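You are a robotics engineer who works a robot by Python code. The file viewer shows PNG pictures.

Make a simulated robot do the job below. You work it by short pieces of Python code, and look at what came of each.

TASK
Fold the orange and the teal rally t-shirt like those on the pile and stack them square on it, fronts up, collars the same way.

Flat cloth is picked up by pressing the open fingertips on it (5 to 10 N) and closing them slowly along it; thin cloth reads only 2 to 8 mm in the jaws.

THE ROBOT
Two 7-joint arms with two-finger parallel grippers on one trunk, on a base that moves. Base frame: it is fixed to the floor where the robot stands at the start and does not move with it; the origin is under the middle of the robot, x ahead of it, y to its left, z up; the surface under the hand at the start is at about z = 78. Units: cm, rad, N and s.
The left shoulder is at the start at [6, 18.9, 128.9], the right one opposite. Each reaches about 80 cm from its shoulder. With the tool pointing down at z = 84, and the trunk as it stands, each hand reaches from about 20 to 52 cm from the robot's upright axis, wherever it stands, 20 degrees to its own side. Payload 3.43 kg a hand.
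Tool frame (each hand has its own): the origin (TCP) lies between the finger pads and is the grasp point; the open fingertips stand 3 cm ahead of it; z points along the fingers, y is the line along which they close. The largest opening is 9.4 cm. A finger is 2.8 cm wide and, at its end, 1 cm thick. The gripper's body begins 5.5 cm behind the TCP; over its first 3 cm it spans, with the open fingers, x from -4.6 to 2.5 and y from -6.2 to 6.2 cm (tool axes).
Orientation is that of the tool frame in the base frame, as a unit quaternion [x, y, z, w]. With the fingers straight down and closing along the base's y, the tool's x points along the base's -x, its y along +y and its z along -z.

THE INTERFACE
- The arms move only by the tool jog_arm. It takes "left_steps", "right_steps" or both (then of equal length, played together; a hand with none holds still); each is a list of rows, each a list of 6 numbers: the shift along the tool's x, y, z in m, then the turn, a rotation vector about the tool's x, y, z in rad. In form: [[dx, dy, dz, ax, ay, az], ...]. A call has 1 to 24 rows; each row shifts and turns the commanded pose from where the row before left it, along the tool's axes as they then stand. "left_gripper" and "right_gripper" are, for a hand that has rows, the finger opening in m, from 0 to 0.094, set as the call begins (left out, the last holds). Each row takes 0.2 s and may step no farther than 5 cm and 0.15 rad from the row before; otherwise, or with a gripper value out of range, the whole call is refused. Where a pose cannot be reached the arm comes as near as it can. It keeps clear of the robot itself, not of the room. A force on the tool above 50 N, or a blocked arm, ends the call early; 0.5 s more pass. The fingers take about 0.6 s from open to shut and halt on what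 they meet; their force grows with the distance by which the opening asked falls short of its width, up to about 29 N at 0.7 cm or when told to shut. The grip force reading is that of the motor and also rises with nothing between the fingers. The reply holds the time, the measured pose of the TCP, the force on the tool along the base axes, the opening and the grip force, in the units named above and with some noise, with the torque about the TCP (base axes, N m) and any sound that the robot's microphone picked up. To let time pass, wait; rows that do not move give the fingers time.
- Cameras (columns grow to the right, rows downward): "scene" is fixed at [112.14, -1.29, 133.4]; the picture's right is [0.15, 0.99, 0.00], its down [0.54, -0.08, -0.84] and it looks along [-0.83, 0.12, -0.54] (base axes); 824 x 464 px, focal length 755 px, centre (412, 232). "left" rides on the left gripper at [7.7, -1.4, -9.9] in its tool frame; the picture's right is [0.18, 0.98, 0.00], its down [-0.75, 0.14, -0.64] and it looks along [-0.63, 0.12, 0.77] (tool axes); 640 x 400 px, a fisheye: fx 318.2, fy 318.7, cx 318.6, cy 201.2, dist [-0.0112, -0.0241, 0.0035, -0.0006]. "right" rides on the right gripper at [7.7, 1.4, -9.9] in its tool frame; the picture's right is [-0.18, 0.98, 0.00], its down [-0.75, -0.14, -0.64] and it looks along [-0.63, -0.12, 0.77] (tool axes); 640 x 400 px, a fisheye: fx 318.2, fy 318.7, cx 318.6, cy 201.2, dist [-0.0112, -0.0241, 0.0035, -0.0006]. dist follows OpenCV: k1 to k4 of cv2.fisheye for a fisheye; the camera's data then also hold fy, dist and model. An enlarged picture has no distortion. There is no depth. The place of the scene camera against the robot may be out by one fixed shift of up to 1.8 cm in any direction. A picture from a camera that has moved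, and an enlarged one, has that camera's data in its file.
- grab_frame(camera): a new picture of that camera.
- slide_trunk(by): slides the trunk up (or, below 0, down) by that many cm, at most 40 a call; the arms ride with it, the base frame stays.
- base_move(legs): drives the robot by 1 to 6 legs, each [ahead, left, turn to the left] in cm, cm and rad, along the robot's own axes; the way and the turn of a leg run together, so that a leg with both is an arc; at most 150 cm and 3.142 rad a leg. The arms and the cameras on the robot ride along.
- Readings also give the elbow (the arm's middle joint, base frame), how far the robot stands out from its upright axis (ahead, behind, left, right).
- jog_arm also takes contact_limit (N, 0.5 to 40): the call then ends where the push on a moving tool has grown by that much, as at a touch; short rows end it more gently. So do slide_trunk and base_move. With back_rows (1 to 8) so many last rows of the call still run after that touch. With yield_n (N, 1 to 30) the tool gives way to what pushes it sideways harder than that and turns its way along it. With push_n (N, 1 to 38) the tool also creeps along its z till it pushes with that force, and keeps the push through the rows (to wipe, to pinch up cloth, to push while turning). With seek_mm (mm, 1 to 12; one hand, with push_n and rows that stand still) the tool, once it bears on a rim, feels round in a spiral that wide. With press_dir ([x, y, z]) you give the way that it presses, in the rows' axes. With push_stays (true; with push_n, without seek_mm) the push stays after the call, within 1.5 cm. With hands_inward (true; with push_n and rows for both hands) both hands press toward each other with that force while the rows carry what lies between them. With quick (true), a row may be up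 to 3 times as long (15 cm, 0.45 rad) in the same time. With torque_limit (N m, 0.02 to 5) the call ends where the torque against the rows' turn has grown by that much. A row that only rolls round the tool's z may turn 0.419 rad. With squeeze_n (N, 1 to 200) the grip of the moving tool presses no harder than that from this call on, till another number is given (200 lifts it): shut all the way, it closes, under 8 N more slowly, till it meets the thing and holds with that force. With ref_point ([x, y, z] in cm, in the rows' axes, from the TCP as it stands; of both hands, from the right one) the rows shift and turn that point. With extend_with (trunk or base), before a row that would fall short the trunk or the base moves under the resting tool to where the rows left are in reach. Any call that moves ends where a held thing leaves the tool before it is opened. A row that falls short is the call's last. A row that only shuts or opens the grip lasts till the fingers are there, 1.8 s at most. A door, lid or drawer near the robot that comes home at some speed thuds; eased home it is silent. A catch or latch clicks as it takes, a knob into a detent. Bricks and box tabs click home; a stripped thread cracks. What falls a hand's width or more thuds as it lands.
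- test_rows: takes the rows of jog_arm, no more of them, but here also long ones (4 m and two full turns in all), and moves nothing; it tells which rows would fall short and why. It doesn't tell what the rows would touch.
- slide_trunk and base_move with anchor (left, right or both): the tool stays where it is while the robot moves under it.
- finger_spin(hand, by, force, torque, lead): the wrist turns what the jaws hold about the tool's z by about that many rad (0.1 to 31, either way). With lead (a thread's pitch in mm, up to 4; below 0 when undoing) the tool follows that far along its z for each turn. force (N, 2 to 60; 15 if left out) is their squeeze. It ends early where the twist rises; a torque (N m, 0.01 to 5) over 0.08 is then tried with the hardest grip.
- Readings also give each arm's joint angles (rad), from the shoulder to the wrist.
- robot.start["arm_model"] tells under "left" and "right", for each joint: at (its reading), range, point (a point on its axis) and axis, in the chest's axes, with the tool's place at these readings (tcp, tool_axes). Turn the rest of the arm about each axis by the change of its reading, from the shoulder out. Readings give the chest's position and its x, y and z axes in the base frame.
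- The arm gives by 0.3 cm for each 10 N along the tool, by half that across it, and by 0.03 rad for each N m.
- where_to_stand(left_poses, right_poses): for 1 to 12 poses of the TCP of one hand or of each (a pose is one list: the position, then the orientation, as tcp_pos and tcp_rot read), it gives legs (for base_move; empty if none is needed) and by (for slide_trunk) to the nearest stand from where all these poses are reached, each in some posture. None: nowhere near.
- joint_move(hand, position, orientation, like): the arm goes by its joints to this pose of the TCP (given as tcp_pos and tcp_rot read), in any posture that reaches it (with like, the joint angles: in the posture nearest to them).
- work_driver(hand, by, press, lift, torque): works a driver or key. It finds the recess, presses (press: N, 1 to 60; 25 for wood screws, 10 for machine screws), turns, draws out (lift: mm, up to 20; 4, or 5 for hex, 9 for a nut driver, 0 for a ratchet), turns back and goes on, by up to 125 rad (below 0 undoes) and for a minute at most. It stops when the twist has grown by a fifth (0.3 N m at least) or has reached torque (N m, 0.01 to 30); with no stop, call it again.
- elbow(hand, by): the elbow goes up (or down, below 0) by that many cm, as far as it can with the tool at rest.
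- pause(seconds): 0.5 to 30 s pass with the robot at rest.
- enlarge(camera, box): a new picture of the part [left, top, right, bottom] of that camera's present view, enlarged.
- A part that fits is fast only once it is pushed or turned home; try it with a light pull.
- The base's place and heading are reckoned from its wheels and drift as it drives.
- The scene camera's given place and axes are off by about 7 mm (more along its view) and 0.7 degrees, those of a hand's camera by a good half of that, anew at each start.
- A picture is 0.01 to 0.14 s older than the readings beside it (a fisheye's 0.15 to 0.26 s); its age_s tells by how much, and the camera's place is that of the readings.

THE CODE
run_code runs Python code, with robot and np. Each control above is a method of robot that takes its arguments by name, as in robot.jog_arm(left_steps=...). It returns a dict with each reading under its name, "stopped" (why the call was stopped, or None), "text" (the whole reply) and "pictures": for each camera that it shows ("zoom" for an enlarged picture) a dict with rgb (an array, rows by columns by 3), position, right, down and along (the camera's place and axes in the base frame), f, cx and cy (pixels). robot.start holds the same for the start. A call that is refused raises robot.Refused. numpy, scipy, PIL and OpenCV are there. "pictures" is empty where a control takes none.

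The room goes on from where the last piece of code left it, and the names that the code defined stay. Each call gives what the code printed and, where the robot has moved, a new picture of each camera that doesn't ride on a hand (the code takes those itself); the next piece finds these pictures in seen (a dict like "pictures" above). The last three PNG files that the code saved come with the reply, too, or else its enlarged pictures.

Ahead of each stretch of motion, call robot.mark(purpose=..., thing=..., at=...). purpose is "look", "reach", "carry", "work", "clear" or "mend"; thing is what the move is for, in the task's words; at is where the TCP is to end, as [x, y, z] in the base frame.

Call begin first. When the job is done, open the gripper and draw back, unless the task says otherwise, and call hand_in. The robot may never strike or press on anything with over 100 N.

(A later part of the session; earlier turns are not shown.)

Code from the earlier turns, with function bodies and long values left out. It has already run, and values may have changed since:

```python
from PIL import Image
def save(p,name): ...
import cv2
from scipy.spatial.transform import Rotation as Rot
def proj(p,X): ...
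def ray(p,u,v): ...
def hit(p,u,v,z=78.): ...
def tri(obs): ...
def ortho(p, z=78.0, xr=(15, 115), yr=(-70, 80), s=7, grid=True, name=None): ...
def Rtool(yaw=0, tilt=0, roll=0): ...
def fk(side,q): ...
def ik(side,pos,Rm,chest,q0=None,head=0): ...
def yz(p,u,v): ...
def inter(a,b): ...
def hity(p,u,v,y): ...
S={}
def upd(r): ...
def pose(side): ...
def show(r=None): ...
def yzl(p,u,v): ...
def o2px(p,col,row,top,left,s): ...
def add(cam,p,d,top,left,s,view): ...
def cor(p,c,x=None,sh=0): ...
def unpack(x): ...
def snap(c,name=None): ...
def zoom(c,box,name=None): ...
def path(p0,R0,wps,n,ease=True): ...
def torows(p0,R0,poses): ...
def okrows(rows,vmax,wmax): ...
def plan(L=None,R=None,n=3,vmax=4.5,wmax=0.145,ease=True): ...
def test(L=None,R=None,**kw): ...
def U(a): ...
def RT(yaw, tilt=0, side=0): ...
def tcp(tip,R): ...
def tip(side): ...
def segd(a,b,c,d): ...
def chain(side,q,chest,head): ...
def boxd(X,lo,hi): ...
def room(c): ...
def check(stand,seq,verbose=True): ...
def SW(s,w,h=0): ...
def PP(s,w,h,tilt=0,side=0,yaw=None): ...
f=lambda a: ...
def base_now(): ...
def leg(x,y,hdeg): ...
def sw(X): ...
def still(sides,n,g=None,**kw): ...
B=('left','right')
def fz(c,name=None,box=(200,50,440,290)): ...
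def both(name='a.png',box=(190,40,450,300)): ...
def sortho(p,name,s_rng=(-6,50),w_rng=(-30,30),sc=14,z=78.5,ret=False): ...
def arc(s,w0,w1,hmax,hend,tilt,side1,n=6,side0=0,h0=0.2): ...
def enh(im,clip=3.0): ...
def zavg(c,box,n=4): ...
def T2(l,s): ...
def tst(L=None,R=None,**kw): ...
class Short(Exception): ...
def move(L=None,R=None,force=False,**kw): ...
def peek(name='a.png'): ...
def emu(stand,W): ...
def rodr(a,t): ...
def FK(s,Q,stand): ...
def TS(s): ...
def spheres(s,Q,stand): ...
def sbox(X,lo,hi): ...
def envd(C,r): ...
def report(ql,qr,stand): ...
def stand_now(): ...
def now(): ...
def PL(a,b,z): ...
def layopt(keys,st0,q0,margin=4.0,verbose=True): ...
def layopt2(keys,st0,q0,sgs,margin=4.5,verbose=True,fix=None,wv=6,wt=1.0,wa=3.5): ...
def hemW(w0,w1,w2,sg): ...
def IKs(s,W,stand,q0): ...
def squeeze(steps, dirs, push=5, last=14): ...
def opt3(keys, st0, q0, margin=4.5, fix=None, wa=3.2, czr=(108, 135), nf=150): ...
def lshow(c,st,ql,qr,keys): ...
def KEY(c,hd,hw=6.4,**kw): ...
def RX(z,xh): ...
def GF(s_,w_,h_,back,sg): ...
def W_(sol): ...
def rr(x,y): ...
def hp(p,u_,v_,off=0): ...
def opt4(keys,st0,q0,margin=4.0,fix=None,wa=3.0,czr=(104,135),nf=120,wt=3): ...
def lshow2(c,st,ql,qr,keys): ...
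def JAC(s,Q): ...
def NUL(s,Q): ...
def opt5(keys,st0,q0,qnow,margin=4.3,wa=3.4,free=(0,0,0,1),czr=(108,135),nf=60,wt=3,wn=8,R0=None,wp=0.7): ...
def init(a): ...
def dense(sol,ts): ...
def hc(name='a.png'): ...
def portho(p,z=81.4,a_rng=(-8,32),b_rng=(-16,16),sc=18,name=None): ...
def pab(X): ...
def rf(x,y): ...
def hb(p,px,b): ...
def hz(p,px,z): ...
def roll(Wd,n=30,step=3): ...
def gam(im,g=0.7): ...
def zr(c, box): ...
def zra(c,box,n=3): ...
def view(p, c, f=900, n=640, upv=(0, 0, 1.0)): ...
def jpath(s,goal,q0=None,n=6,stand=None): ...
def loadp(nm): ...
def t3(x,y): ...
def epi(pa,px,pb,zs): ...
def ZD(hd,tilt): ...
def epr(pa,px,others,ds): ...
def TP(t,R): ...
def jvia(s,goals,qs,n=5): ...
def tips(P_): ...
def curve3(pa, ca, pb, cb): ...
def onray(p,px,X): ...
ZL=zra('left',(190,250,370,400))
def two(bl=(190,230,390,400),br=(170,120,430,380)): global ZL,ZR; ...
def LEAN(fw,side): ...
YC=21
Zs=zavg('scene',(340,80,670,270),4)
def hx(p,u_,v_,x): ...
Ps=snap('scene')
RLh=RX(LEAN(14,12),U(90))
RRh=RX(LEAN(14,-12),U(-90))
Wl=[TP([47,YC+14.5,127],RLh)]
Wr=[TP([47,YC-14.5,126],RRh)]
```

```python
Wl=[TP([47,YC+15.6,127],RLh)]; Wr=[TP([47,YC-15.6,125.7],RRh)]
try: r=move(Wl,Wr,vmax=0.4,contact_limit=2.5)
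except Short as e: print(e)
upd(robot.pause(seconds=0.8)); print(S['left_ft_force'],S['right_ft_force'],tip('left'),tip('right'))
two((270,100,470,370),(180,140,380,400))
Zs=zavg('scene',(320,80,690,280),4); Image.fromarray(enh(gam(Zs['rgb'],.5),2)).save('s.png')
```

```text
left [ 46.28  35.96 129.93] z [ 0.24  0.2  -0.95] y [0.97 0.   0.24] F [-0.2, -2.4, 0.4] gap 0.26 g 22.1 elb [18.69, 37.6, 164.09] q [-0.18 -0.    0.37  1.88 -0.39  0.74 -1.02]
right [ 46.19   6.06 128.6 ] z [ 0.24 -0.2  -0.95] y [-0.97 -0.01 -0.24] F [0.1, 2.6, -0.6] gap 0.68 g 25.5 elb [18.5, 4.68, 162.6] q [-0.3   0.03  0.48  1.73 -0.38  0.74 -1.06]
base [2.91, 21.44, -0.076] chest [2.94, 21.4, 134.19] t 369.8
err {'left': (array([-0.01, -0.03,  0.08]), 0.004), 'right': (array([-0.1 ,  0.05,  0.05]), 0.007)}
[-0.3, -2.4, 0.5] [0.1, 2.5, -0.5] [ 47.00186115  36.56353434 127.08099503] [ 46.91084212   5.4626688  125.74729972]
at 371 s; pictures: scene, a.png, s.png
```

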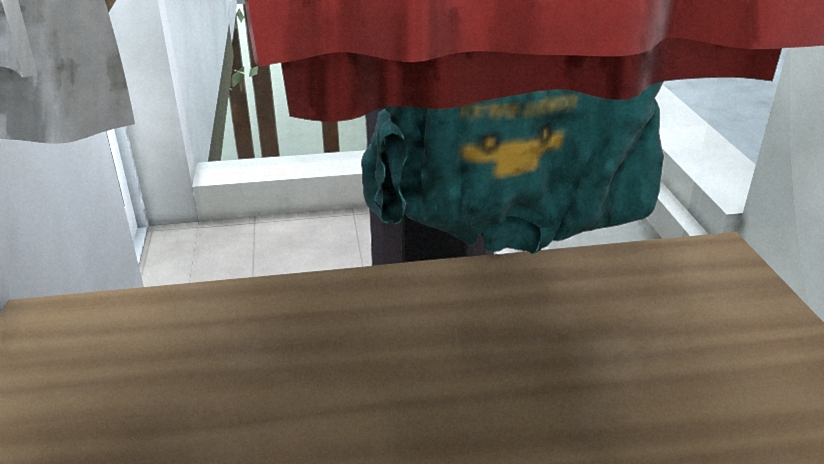

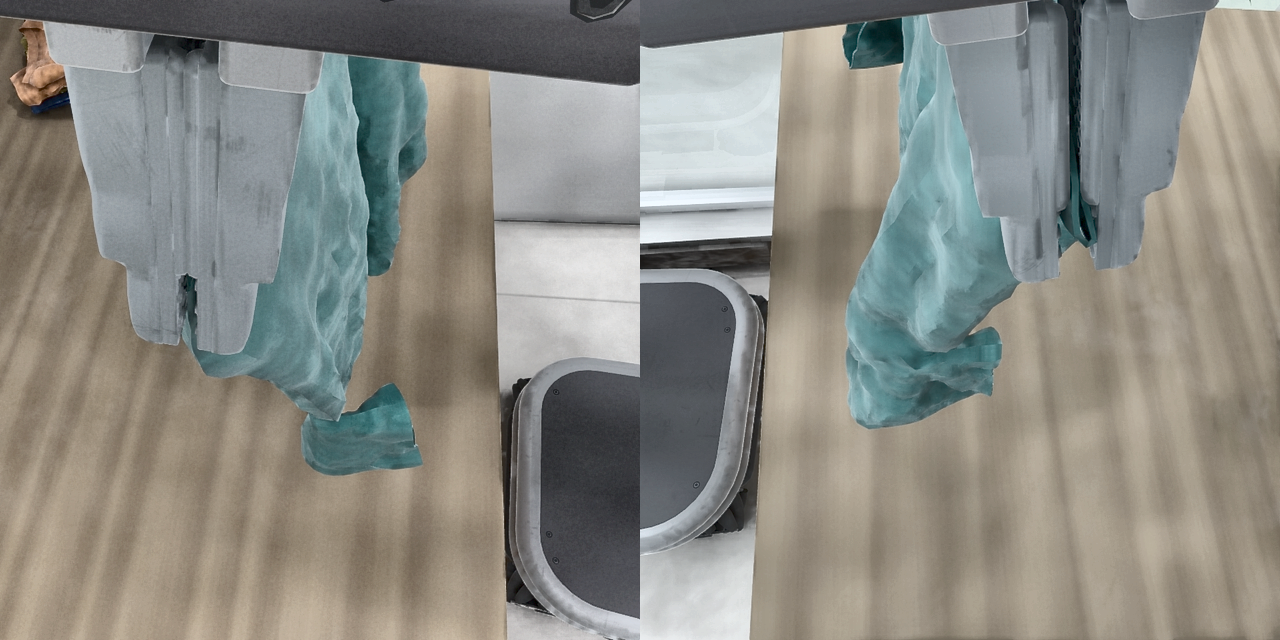

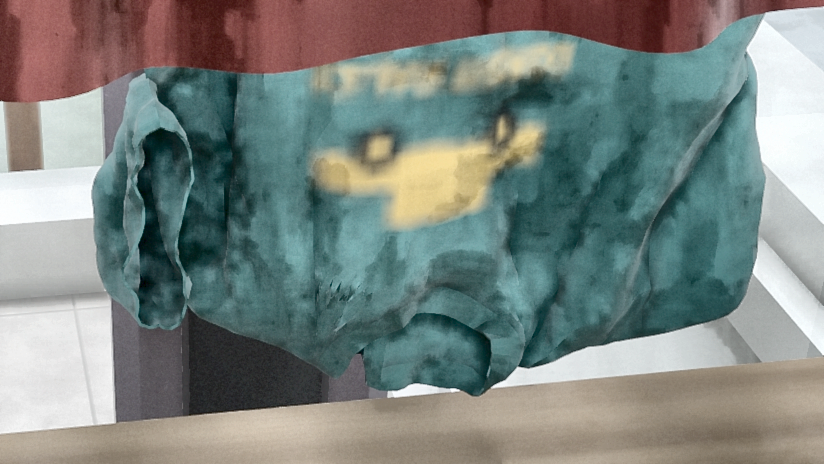

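```python
def HP(x,yc,z,fw=14,side=12,hw=15.1,dz=1.2,yaw=0):
    Rz=Rot.from_euler('z',yaw,degrees=True); V=U(90+yaw)
    return TP(np.array([x,yc,z+dz/2])+hw*V,Rz*RX(LEAN(fw,side),U(90))),TP(np.array([x,yc,z-dz/2])-hw*V,Rz*RX(LEAN(fw,-side),U(-90)))
def HW(L): a=[HP(*k) for k in L]; return {'left':[b[0] for b in a],'right':[b[1] for b in a]}
Wd=HW([(41,15.5,122.5,10),(41.5,15,117,10),(45,18.5,112.5,12),(50,27.5,109,14)])
Q=roll(Wd,24,3); print(Q['left'][::4].round(2),Q['right'][::4].round(2)); print(tst(Wd['left'],Wd['right'],vmax=2))
print(tri([(Zs,480,395),(ZL,*rr(360,330))]))
```

```text
left ikerr 0.0 [ 0.01  0.32  0.7   1.71 -0.86  0.29 -0.68]
right ikerr 0.0 [-0.45  0.43  0.77  1.39 -0.62  0.5  -0.62]
L glass 10.1 table 17.8 | R shelf 9.6 table 17.8 |  arms 12.6
L glass 10.1 table 17.8 | R shelf 7.9 table 17.8 |  arms 12.2
L glass 10.1 table 17.8 | R shelf 7.3 table 17.8 |  arms 12.1
L glass 10.1 table 17.8 | R shelf 7.6 table 17.8 |  arms 11.9
L glass 10.1 table 17.8 | R shelf 10.1 table 17.8 |  arms 11.9
L glass 10.1 table 17.8 | R shelf 12.7 table 17.8 |  arms 12.0
L glass 10.1 table 17.8 | R shelf 15.9 table 17.8 |  arms 12.0
L glass 6.3 table 17.8 | R table 17.8 shelf 19.7 |  arms 12.1
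[[-0.23 -0.01  0.39  1.9  -0.4   0.74 -0.97]
 [-0.38 -0.04  0.43  1.97 -0.4   0.74 -0.81]
 [-0.42  0.03  0.5   1.96 -0.45  0.64 -0.71]
 [-0.38  0.12  0.6   1.9  -0.58  0.5  -0.6 ]
 [-0.24  0.2   0.67  1.82 -0.72  0.4  -0.58]
 [-0.1   0.26  0.71  1.75 -0.82  0.33 -0.61]] [[-0.28 -0.    0.5   1.78 -0.38  0.72 -1.07]
 [-0.19 -0.09  0.56  1.92 -0.39  0.63 -1.12]
 [-0.16 -0.03  0.65  1.91 -0.47  0.51 -1.06]
 [-0.19  0.06  0.77  1.8  -0.6   0.41 -0.89]
 [-0.28  0.19  0.82  1.64 -0.66  0.41 -0.74]
 [-0.38  0.32  0.81  1.49 -0.65  0.44 -0.65]]
(True, 'every row is in reach')
(array([46.68254478, 22.73674212, 86.43486269]), [np.float64(0.07904362319715699), np.float64(0.07904362319716353)])
at 371 s; pictures: scene
```

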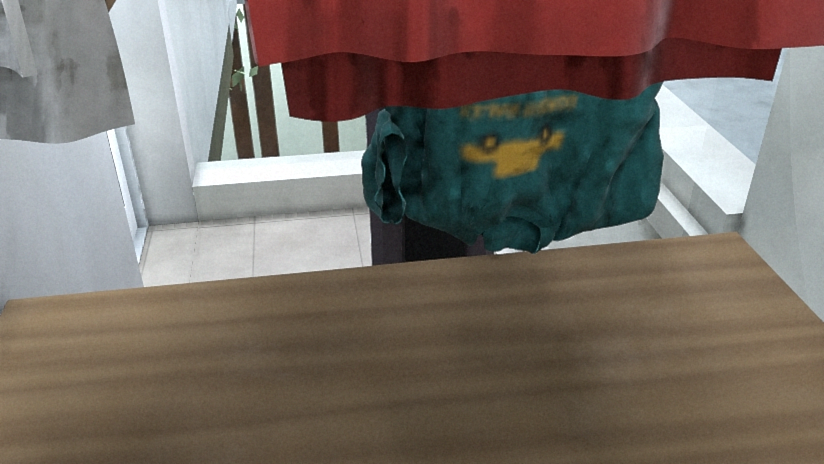

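```python
Wd=HW([(41,15.5,122,10),(41.5,15,117.5,10),(43.5,15.3,113.5,11)])
robot.mark(purpose='work',thing='teal t-shirt: lay it out face down',at=[83,11,83])
r=move(Wd['left'],Wd['right'],vmax=1.5)
P=hc()
```

```text
left [ 42.94  29.85 116.94] z [ 0.19  0.21 -0.96] y [0.98 0.   0.19] F [-0.2, -1.4, 0.6] gap 0.26 g 21.8 elb [24.61, 32.7, 159.2] q [-0.39  0.16  0.61  1.87 -0.61  0.49 -0.56]
right [ 42.91   0.67 115.8 ] z [ 0.18 -0.2  -0.96] y [-0.98  0.   -0.19] F [0.0, 1.4, -0.4] gap 0.68 g 25.5 elb [23.2, 3.49, 158.2] q [-0.16  0.09  0.76  1.79 -0.62  0.39 -0.89]
base [2.91, 21.44, -0.076] chest [2.94, 21.37, 134.19] t 374.8
err {'left': (array([ 0.  ,  0.06, -0.04]), 0.004), 'right': (array([-0.03, -0.14,  0.02]), 0.003)}
at 376 s; pictures: scene, a.png
```

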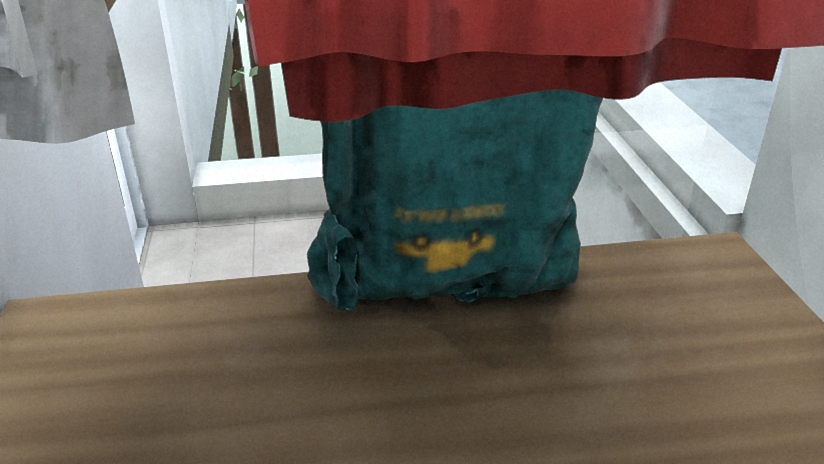

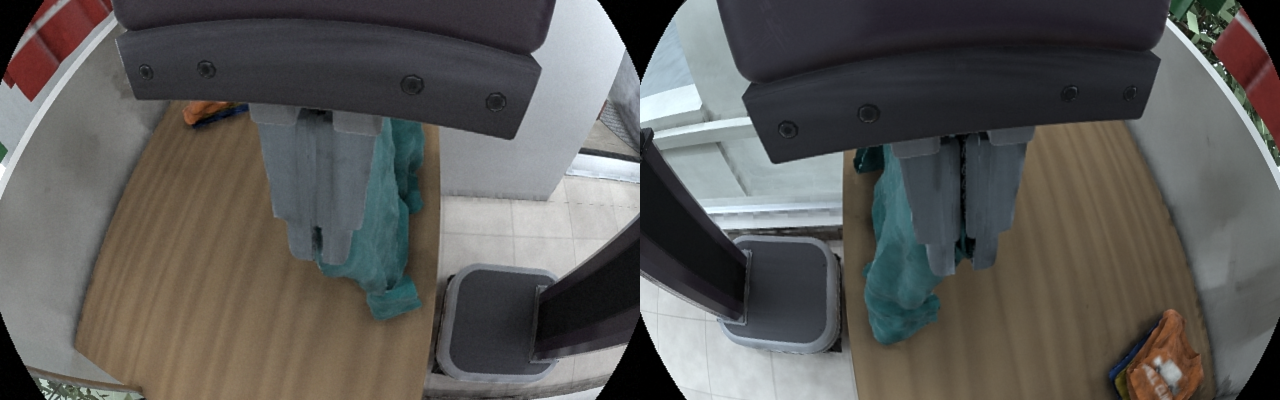

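```python
Wd=HW([(44.5,17,110,12),(46.5,23,108.7,12),(49,27.5,108,14)])
r=move(Wd['left'],Wd['right'],vmax=1.5)
P=hc()
Zs=zavg('scene',(300,170,720,380),3); Image.fromarray(enh(gam(Zs['rgb'],.5),2)).save('s.png')
```

```text
left [ 48.35  42.08 111.42] z [ 0.24  0.21 -0.95] y [ 0.97 -0.01  0.24] F [-0.1, -1.3, 0.4] gap 0.26 g 22.1 elb [29.79, 38.6, 155.1] q [ 0.01  0.28  0.75  1.72 -0.96  0.27 -0.57]
right [ 48.33  13.05 110.27] z [ 0.24 -0.2  -0.95] y [-0.97  0.   -0.24] F [-0.3, 1.3, -0.2] gap 0.68 g 25.4 elb [27.8, 10.71, 151.81] q [-0.47  0.39  0.81  1.41 -0.66  0.47 -0.56]
base [2.9, 21.44, -0.076] chest [3.02, 21.45, 134.19] t 382.2
err {'left': (array([ 0.06,  0.09, -0.03]), 0.007), 'right': (array([0.04, 0.04, 0.02]), 0.002)}
at 382 s; pictures: scene, a.png, s.png
```

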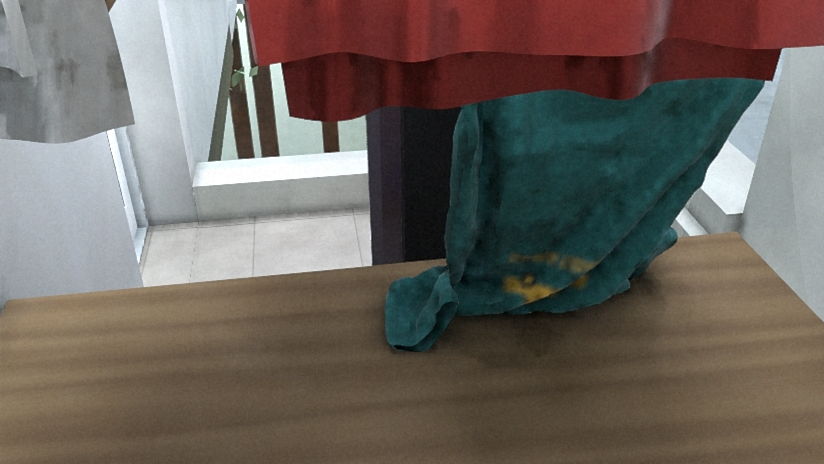

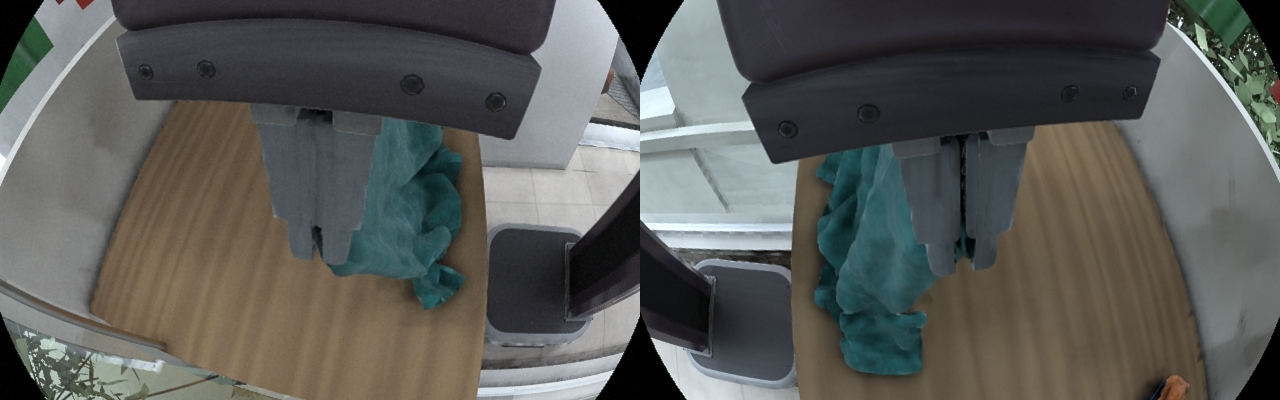

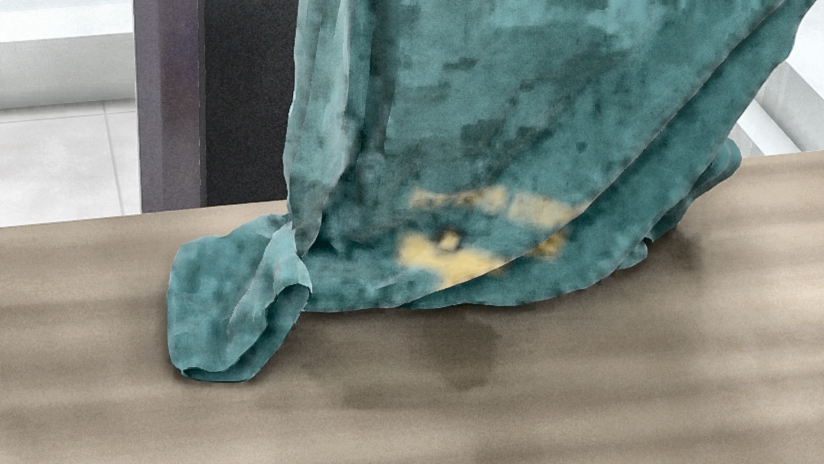

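```python
Wd=HW([(55,26.5,106,16),(62,25,103.5,20)])
Q=roll(Wd,8,4)
r=move(Wd['left'],Wd['right'],vmax=1.8)
P=hc()
Zs=zavg('scene',(300,170,720,380),3); Image.fromarray(enh(gam(Zs['rgb'],.5),2)).save('s.png')
```

```text
left ikerr 0.0 [-0.03  0.77  0.53  1.3  -0.82  0.31 -0.68]
right ikerr 0.0 [-0.33  0.87  0.59  0.99 -0.63  0.49 -0.74]
L glass 7.4 table 17.8 | R table 17.8 shelf 18.6 |  arms 12.2
L glass 8.7 line 16.1 | R line 16.3 shelf 17.1 |  arms 12.4
left [ 61.12  39.5  106.96] z [ 0.34  0.19 -0.92] y [0.94 0.   0.34] F [-0.2, -1.0, 0.6] gap 0.26 g 22.2 elb [36.79, 37.19, 147.7] q [-0.03  0.74  0.53  1.32 -0.82  0.31 -0.68]
right [ 61.06  10.43 105.56] z [ 0.33 -0.2  -0.92] y [-0.94 -0.   -0.34] F [-0.3, 1.3, -0.2] gap 0.68 g 25.3 elb [34.7, 9.3, 143.71] q [-0.33  0.85  0.6   1.01 -0.63  0.48 -0.74]
base [2.91, 21.44, -0.076] chest [3.16, 21.42, 134.18] t 385.0
err {'left': (array([ 0.13, -0.01,  0.1 ]), 0.008), 'right': (array([ 0.07, -0.06, -0.1 ]), 0.002)}
at 386 s; pictures: scene, a.png, s.png
```

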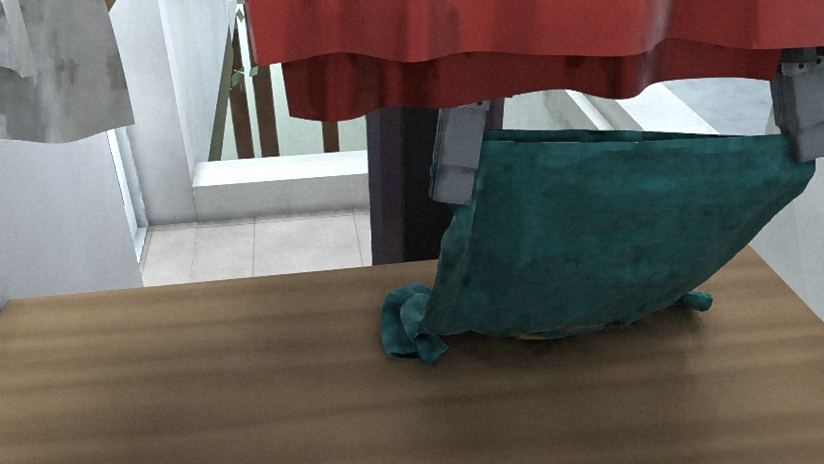

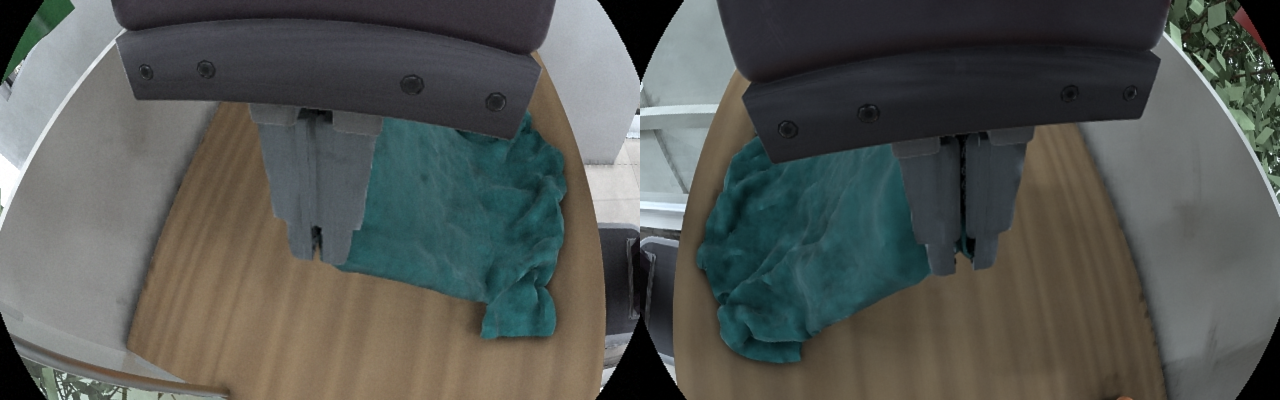

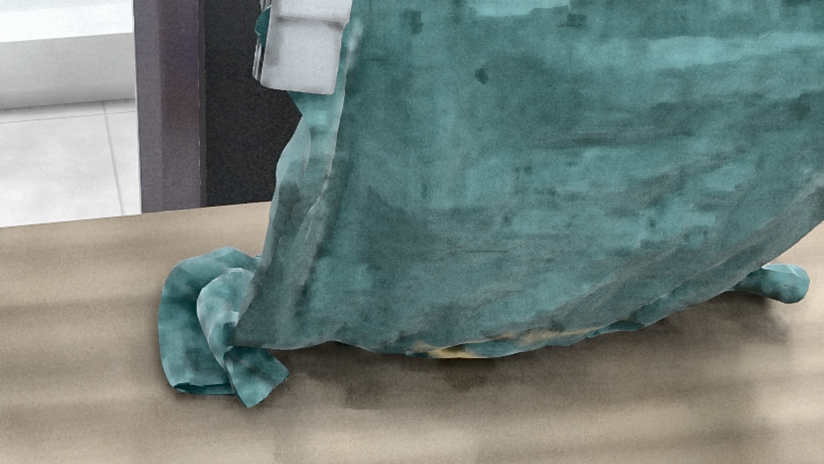

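```python
two((380,100,600,360),(40,120,260,380))
Image.fromarray(np.hstack([enh(gam(ortho(P[c],79,(30,66),(-8,52),11),.6),2) for c in B])).save('b.png')
```

```text
at 386 s; pictures: a.png, b.png
```

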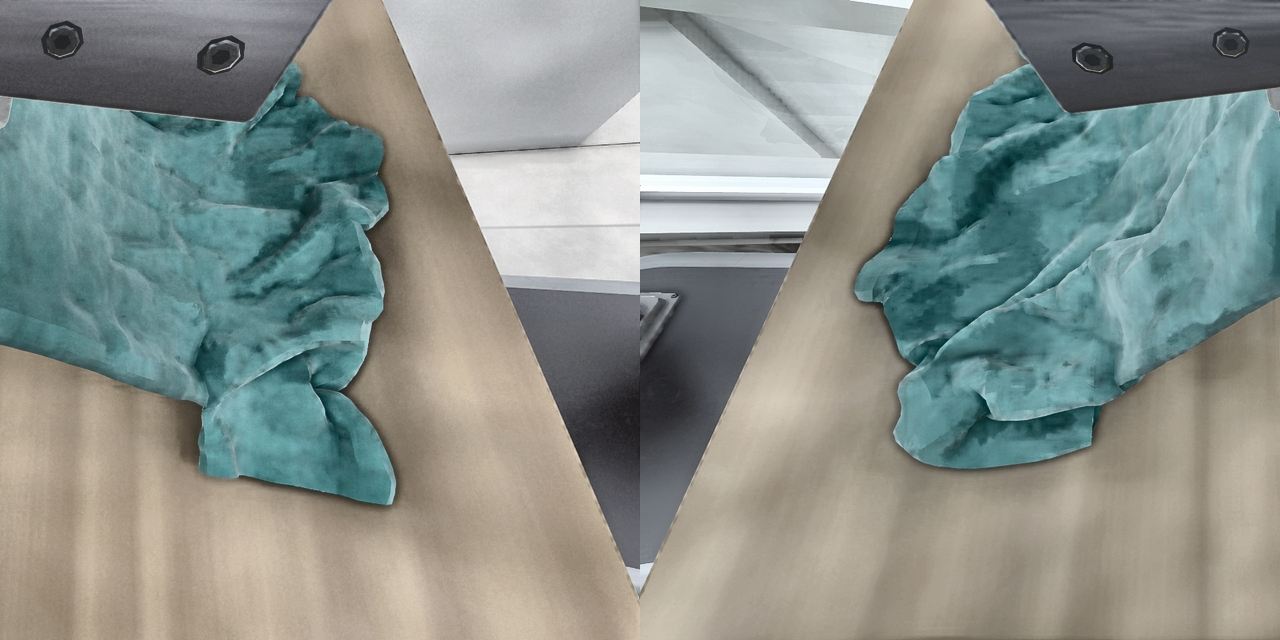

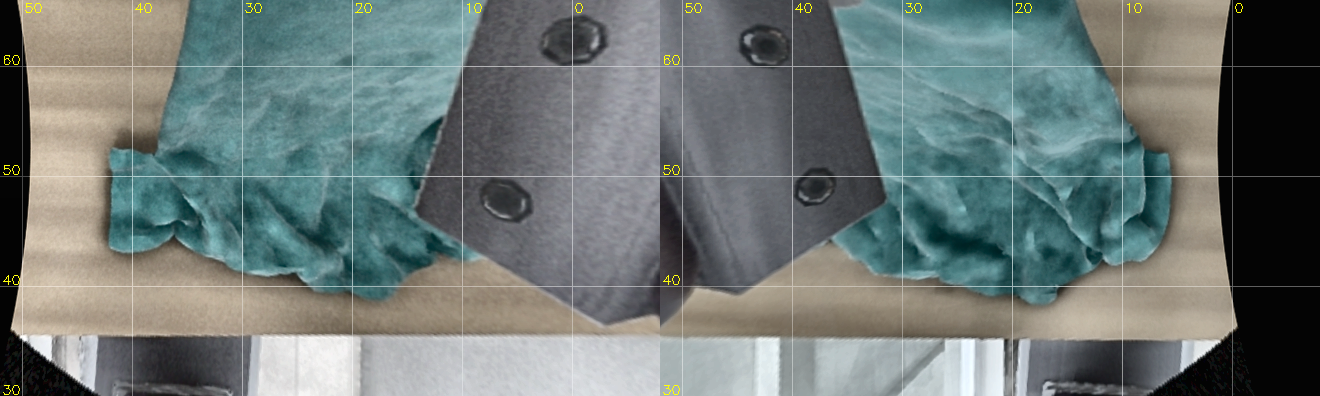

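```python
def HP(x,yc,z,fw=14,side=12,hw=15.1,dz=1.2,yaw=0,sr=None):
    Rz=Rot.from_euler('z',yaw,degrees=True); V=U(90+yaw)
    return TP(np.array([x,yc,z+dz/2])+hw*V,Rz*RX(LEAN(fw,side),U(90))),TP(np.array([x,yc,z-dz/2])-hw*V,Rz*RX(LEAN(fw,-(side if sr is None else sr)),U(-90)))
Wd=HW([(66,24.5,109,24),(68,24,116,28,14),(66,23,123,28,17,15.4)])
Q=roll(Wd,12,3); ok=tst(Wd['left'],Wd['right'],vmax=2); print(ok)
if ok[0]:
    robot.mark(purpose='mend',thing='teal t-shirt: lift it to lay it out anew',at=[float(a) for a in Wd['right'][-1][0]])
    r=move(Wd['left'],Wd['right'],vmax=2.0)
    P=hc()
```

```text
left ikerr 0.0 [-0.1   0.52  0.3   1.38 -0.63  0.59 -0.87]
right ikerr 0.0 [-0.31  0.58  0.45  1.08 -0.59  0.71 -0.88]
L glass 9.0 line 13.0 | R line 13.0 shelf 16.6 |  arms 12.7
L glass 9.6 line 11.6 | R line 11.6 shelf 16.5 |  arms 12.0
L glass 10.0 line 11.5 | R line 11.5 shelf 16.3 |  arms 11.0
L glass 10.0 line 13.3 | R line 13.3 shelf 15.8 |  arms 10.0
(True, 'every row is in reach')
left [ 64.52  37.44 126.09] z [ 0.45  0.26 -0.85] y [ 0.88 -0.    0.47] F [-0.2, -1.2, 0.2] gap 0.26 g 22.4 elb [31.3, 36.1, 156.98] q [-0.1   0.51  0.3   1.39 -0.64  0.6  -0.86]
right [ 64.51   8.44 124.98] z [ 0.46 -0.26 -0.85] y [-0.88 -0.   -0.47] F [0.1, 1.5, -0.5] gap 0.68 g 25.2 elb [30.49, 7.82, 153.71] q [-0.31  0.56  0.45  1.1  -0.59  0.7  -0.87]
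base [2.9, 21.44, -0.076] chest [3.06, 21.37, 134.18] t 389.2
err {'left': (array([-0.12, -0.18, -0.07]), 0.004), 'right': (array([-0.13,  0.06,  0.02]), 0.006)}
at 390 s; pictures: scene, a.png
```

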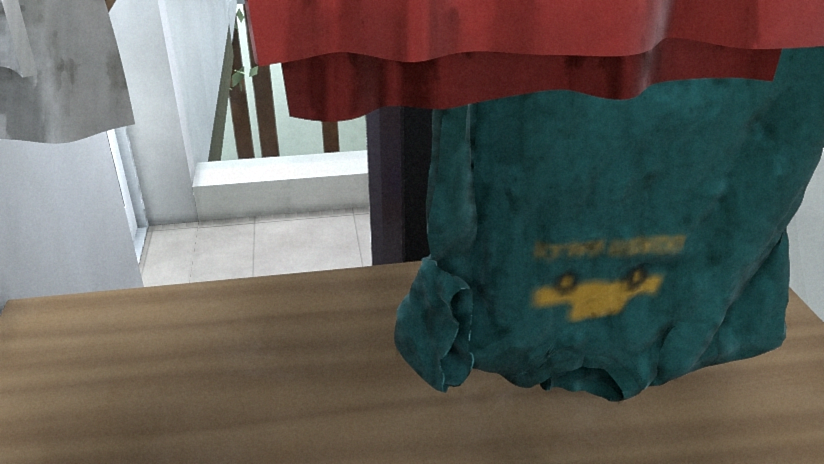

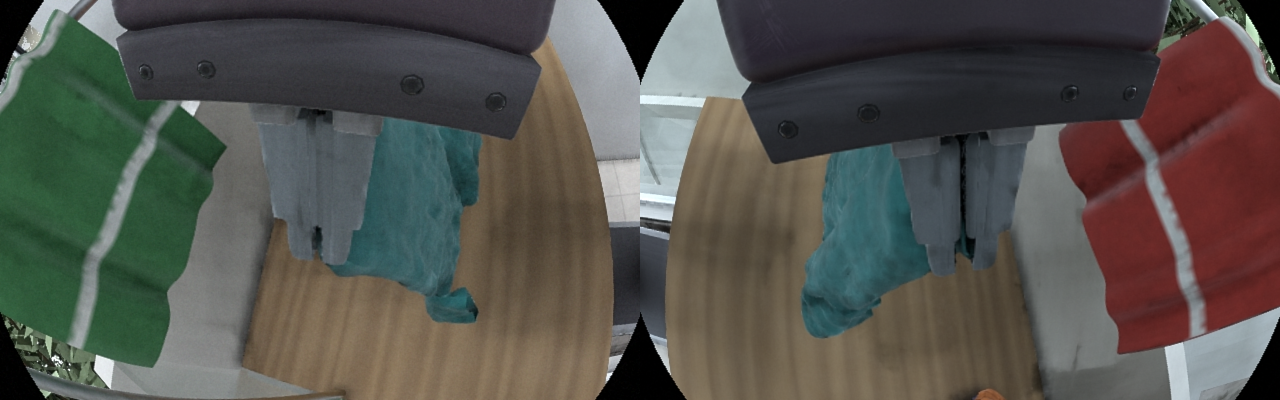

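```python
a=HP(39.5,15,122.5,6,15,15.25)
Ry=Rot.from_euler('z',-22,degrees=True)
Wl=[HP(52,20,123,16,16,15.3)[0],a[0]]; Wr=[HP(52,20,123,16,16,15.3)[1],TP(tips([a[1]])[0],RX(LEAN(6,-19),U(-112)))]
Q=roll({'left':Wl,'right':Wr},12,3); ok=tst(Wl,Wr,vmax=2); print(ok)
if ok[0]:
    robot.mark(purpose='mend',thing='teal t-shirt: draw it over the table edge to flatten it',at=[28,0,112])
    r=move(Wl,Wr,vmax=2.0)
    P=hc()
    Za=zra('right',(0,150,200,400),1); Zb=zra('left',(440,150,640,400),1); ims=[]
    for j in(Za,Zb):
        im=gam(j['rgb']).copy()
        for (x,y) in [(-35,0),(-35,20),(-35,41),(-20,41),(-20,0)]:
            uv=proj(j,np.array([[x,y,0.]]))[0]
            if abs(uv).max()<3000: cv2.circle(im,(int(uv[0]),int(uv[1])),5,(255,0,0),2)
        ims.append(im[::-1,::-1])
    Image.fromarray(np.hstack(ims)).save('b.png')
```

```text
left ikerr 0.0 [-0.45  0.04  0.39  1.97 -0.38  0.81 -0.76]
right ikerr 0.0 [-0.25 -0.12  0.68  1.85 -0.52  0.75 -0.59]
L glass 10.1 table 17.8 | R shelf 14.7 table 17.8 |  arms 9.7
L glass 10.1 table 17.8 | R shelf 13.1 table 17.8 |  arms 9.5
L glass 10.1 table 17.8 | R shelf 11.9 table 17.8 |  arms 8.8
L glass 10.1 table 17.8 | R shelf 10.5 table 17.8 |  arms 8.3
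(True, 'every row is in reach')
left [ 39.25  29.54 126.03] z [ 0.1   0.26 -0.96] y [ 0.99 -0.    0.11] F [0.0, -0.9, 0.5] gap 0.26 g 22.0 elb [18.82, 34.78, 163.62] q [-0.46  0.02  0.42  1.96 -0.38  0.83 -0.76]
right [ 39.18   0.74 124.83] z [ 0.09 -0.33 -0.94] y [-0.9   0.37 -0.22] F [-0.2, 0.7, -0.2] gap 0.65 g 25.3 elb [16.91, 3.8, 162.5] q [-0.25 -0.1   0.64  1.87 -0.52  0.76 -0.59]
base [2.9, 21.44, -0.076] chest [2.89, 21.35, 134.36] t 395.0
err {'left': (array([0.05, 0.06, 0.05]), 0.003), 'right': (array([-0.02,  0.02,  0.11]), 0.008)}
at 396 s; pictures: scene, a.png, b.png
```

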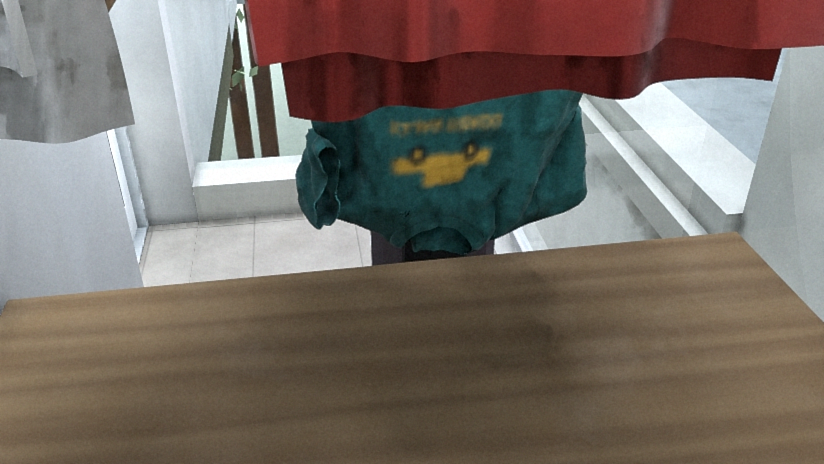

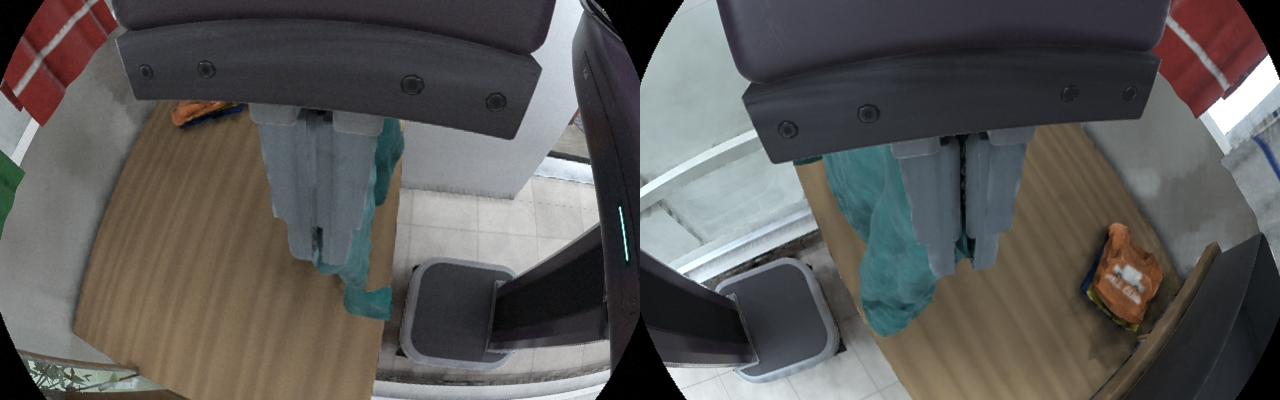

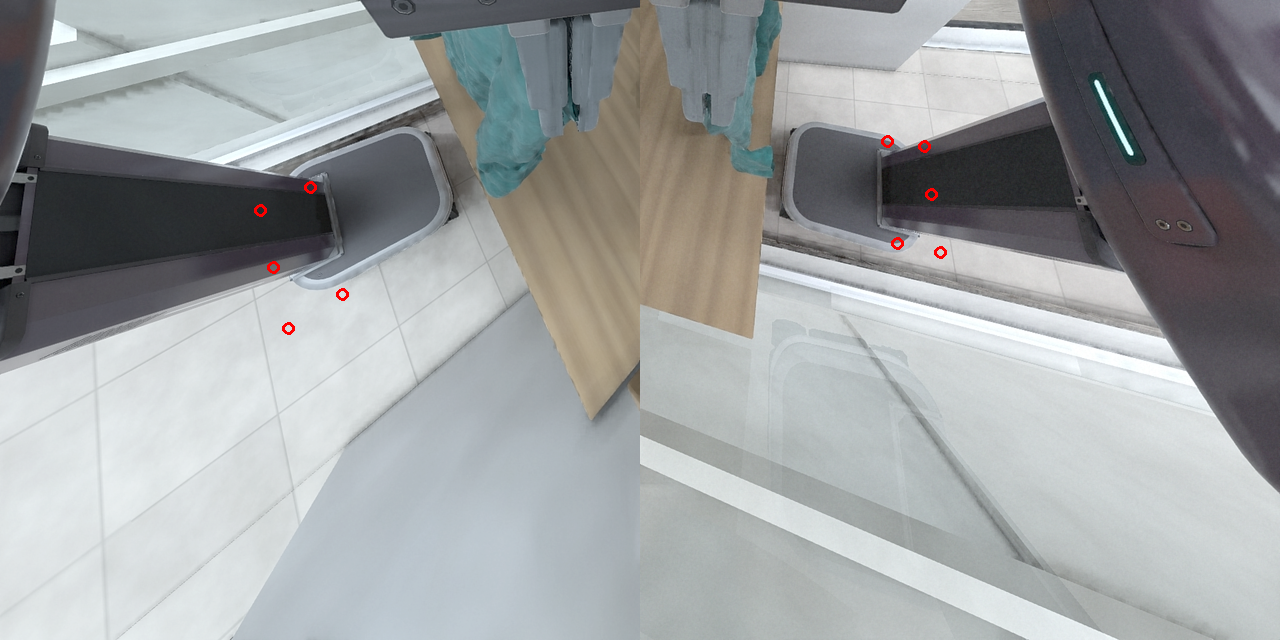

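```python
r=upd(robot.base_move(legs=[leg(-9,21.0,-3.8)])); show(r)
r=upd(robot.slide_trunk(by=-14.5)); show(r); now()
upd(robot.pause(seconds=0.6))
P=hc()
Zs=zavg('scene',(280,150,600,330),2); Image.fromarray(enh(gam(Zs['rgb'],.5),2)).save('s.png')
```

```text
left [ 27.17  29.37 126.08] z [ 0.1   0.26 -0.96] y [0.99 0.01 0.11] F [0.2, -1.6, 0.5] gap 0.26 g 22.3 elb [6.8, 34.5, 163.59] q [-0.46  0.02  0.42  1.96 -0.38  0.83 -0.76]
right [ 27.4    0.59 124.87] z [ 0.1  -0.33 -0.94] y [-0.91  0.36 -0.22] F [-0.3, 1.2, -0.4] gap 0.68 g 25.5 elb [5.1, 3.51, 162.49] q [-0.25 -0.1   0.64  1.87 -0.52  0.76 -0.59]
base [-9.14, 20.63, -0.058] chest [-9.03, 20.89, 134.38] t 398.1
left [ 27.26  29.33 111.63] z [ 0.1   0.26 -0.96] y [0.99 0.01 0.11] F [0.1, -1.3, 0.5] gap 0.26 g 22.1 elb [6.81, 34.5, 149.1] q [-0.46  0.01  0.42  1.95 -0.38  0.83 -0.76]
right [ 27.45   0.57 110.36] z [ 0.09 -0.33 -0.94] y [-0.91  0.36 -0.22] F [0.0, 0.9, -0.5] gap 0.68 g 24.6 elb [5.09, 3.5, 148.01] q [-0.24 -0.1   0.64  1.88 -0.52  0.76 -0.59]
base [-9.12, 20.63, -0.058] chest [-8.98, 20.9, 119.88] t 400.7
L glass 10.5 table 17.8 | R shelf 15.3 table 17.8 |  arms 8.3
at 403 s; pictures: scene, a.png, s.png
```

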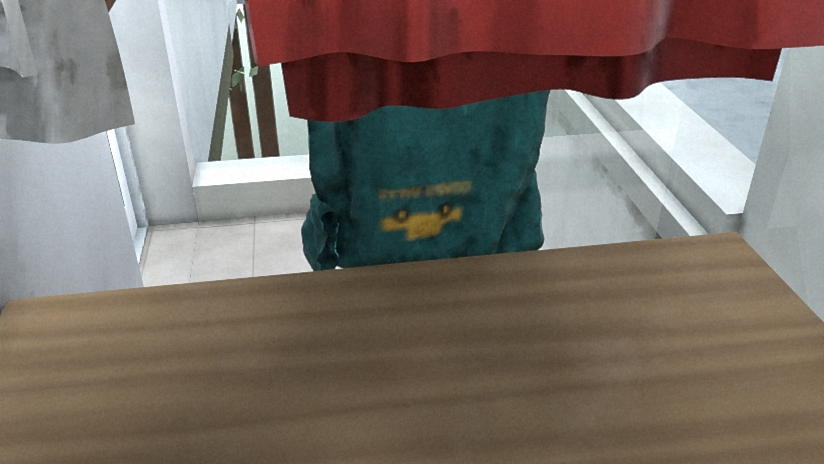

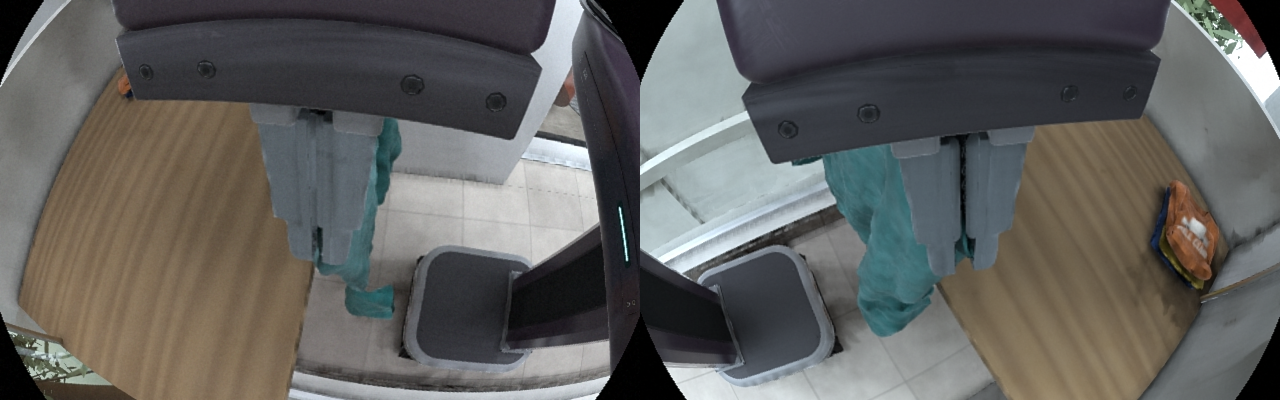

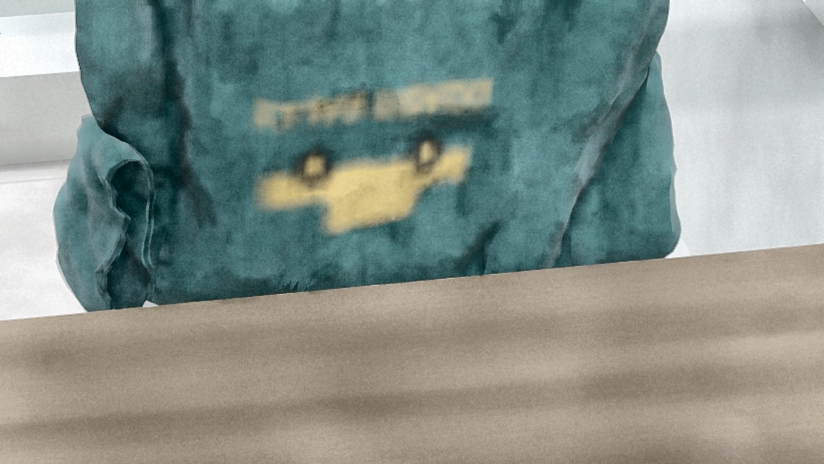

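```python
for x in (28,30,32,34): print(x,hx(Zs,135,162,x),hx(Zs,130,305,x),hx(Zs,85,115,x))
ZR=zra('right',(200,230,340,360)); Image.fromarray(enh(gam(ZR['rgb'][::-1,::-1],.5),2)).save('a.png')
print([hit(Zs,u_,v_,78.2).round(1) for u_,v_ in((20,318),(800,247))])
print([hit(P['right'],*rf(x,y),78.2).round(1) for x,y in((300,283),(358,385))])
for px in((135,162),(130,305)):
    for x in (29,31,33): print(px,x,(np.array([639,639])-proj(ZR,hx(Zs,*px,x)[None])[0]).round())
```

```text
28 [28.   1.5 82.8] [28.   0.6 74.1] [28.  -0.8 85.7]
30 [30.   1.4 84. ] [30.   0.6 75.5] [30.  -0.8 86.8]
32 [32.   1.4 85.2] [32.   0.6 76.9] [32.  -0.8 88. ]
34 [34.   1.3 86.4] [34.   0.5 78.3] [34.  -0.8 89.1]
[array([34.1, -4.8, 78.2]), array([34.6, 34.4, 78.2])]
[array([34.4,  0.7, 78.2]), array([ 33.6, -16.3,  78.2])]
(135, 162) 29 [343. 263.]
(135, 162) 31 [409. 221.]
(135, 162) 33 [476. 181.]
(130, 305) 29 [327. 328.]
(130, 305) 31 [383. 292.]
(130, 305) 33 [440. 258.]
at 403 s; pictures: a.png
```

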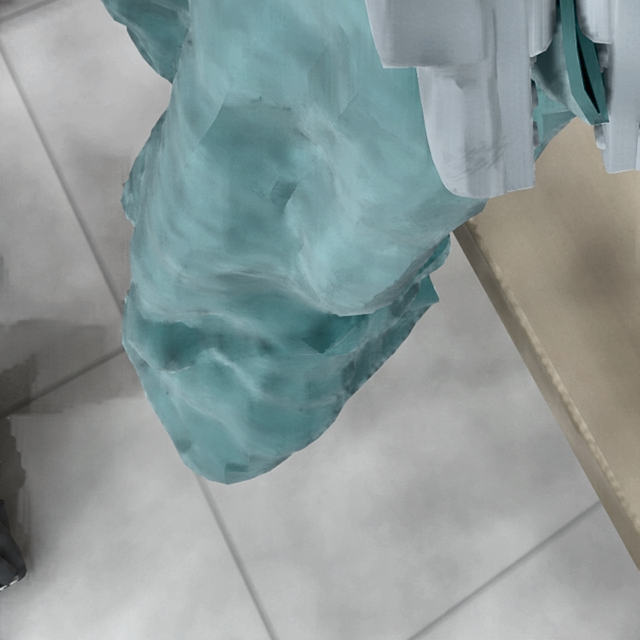

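```python
def HQ(x,yc,z,fw=6,yr=-22,sl=15,sr=19,hw=15.25,dz=1.2):
    return TP([x,yc+hw,z+dz/2],RX(LEAN(fw,sl),U(90))),TP([x,yc-hw,z-dz/2],RX(LEAN(fw,-sr),U(-90+yr)))
def HW2(L): a=[HQ(*k) for k in L]; return {'left':[b[0] for b in a],'right':[b[1] for b in a]}
Wd=HW2([(28.5,12,111),(33.5,11,110.5),(34,13,107.3),(35.5,21,106.8),(37.5,28,106.5)])
Q=roll(Wd,24,4); ok=tst(Wd['left'],Wd['right'],vmax=1.5); print(ok)
if ok[0]:
    r=move(Wd['left'],Wd['right'],vmax=1.5)
    P=hc()
    Zs=zavg('scene',(330,150,720,350),2); Image.fromarray(enh(gam(Zs['rgb'],.5),2)).save('s.png')
```

```text
left ikerr 0.0 [ 0.    0.45 -0.02  1.98 -0.43  0.68 -1.17]
right ikerr 0.0 [-0.5   0.53  0.21  1.56 -0.43  0.94 -0.44]
L glass 10.5 table 17.8 | R shelf 12.1 table 17.8 |  arms 8.3
L glass 10.5 table 17.8 | R shelf 10.0 table 17.8 |  arms 8.3
L glass 10.5 table 17.8 | R shelf 11.8 table 17.8 |  arms 8.3
L glass 10.5 table 17.8 | R shelf 15.5 table 17.8 |  arms 8.3
L glass 10.5 table 17.8 | R table 17.8 shelf 19.6 |  arms 8.3
L glass 6.5 table 17.8 | R table 17.8 shelf 23.7 |  arms 8.3
(True, 'every row is in reach')
left [ 37.18  42.64 109.91] z [ 0.1   0.26 -0.96] y [ 0.99 -0.    0.11] F [-0.2, -1.1, 0.3] gap 0.26 g 22.6 elb [13.41, 38.5, 146.91] q [ 0.    0.2   0.44  1.72 -0.41  0.73 -1.2 ]
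right [ 37.2   13.85 108.77] z [ 0.1  -0.32 -0.94] y [-0.9   0.37 -0.22] F [-0.2, 1.1, -0.4] gap 0.68 g 24.9 elb [14.21, 10.51, 143.2] q [-0.5   0.4   0.45  1.42 -0.42  0.97 -0.45]
base [-9.12, 20.63, -0.058] chest [-8.87, 21.01, 120.23] t 410.4
err {'left': (array([-0.02,  0.16, -0.07]), 0.004), 'right': (array([-0.  ,  0.13,  0.05]), 0.004)}
at 411 s; pictures: scene, a.png, s.png
```

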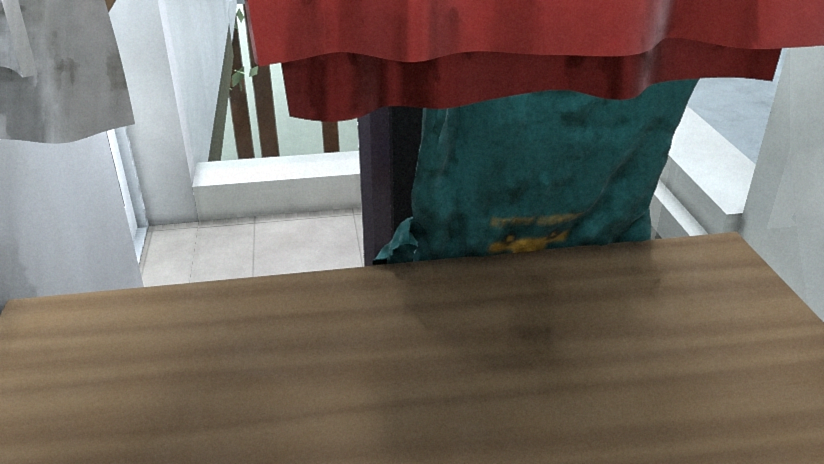

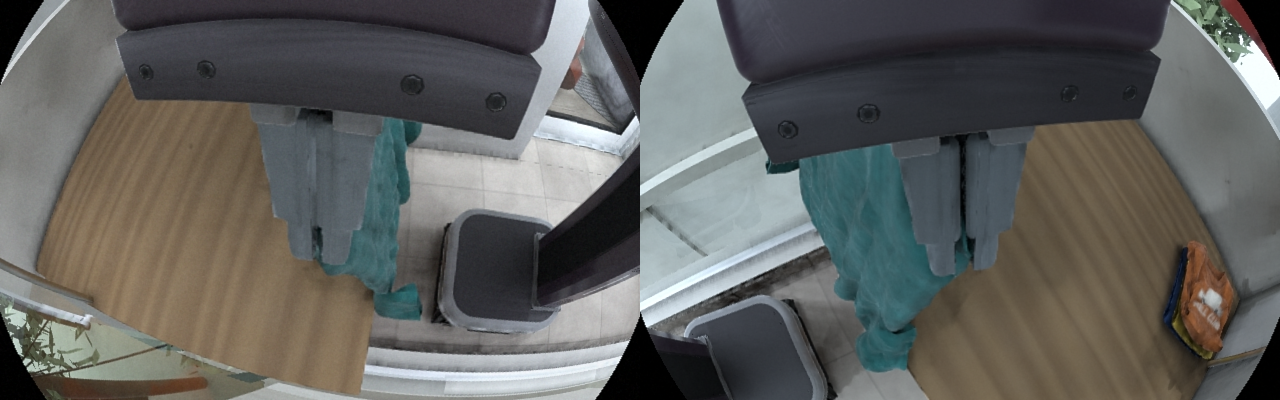

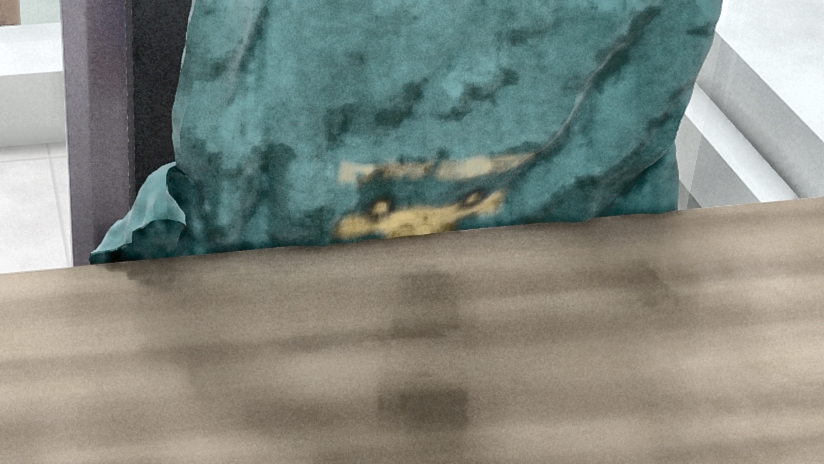

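```python
two((330,220,450,340),(180,270,310,390))
Zs=zavg('scene',(360,200,450,280),3); Image.fromarray(enh(gam(Zs['rgb'],.5),2)).save('s.png')
```

```text
at 411 s; pictures: a.png, s.png
```

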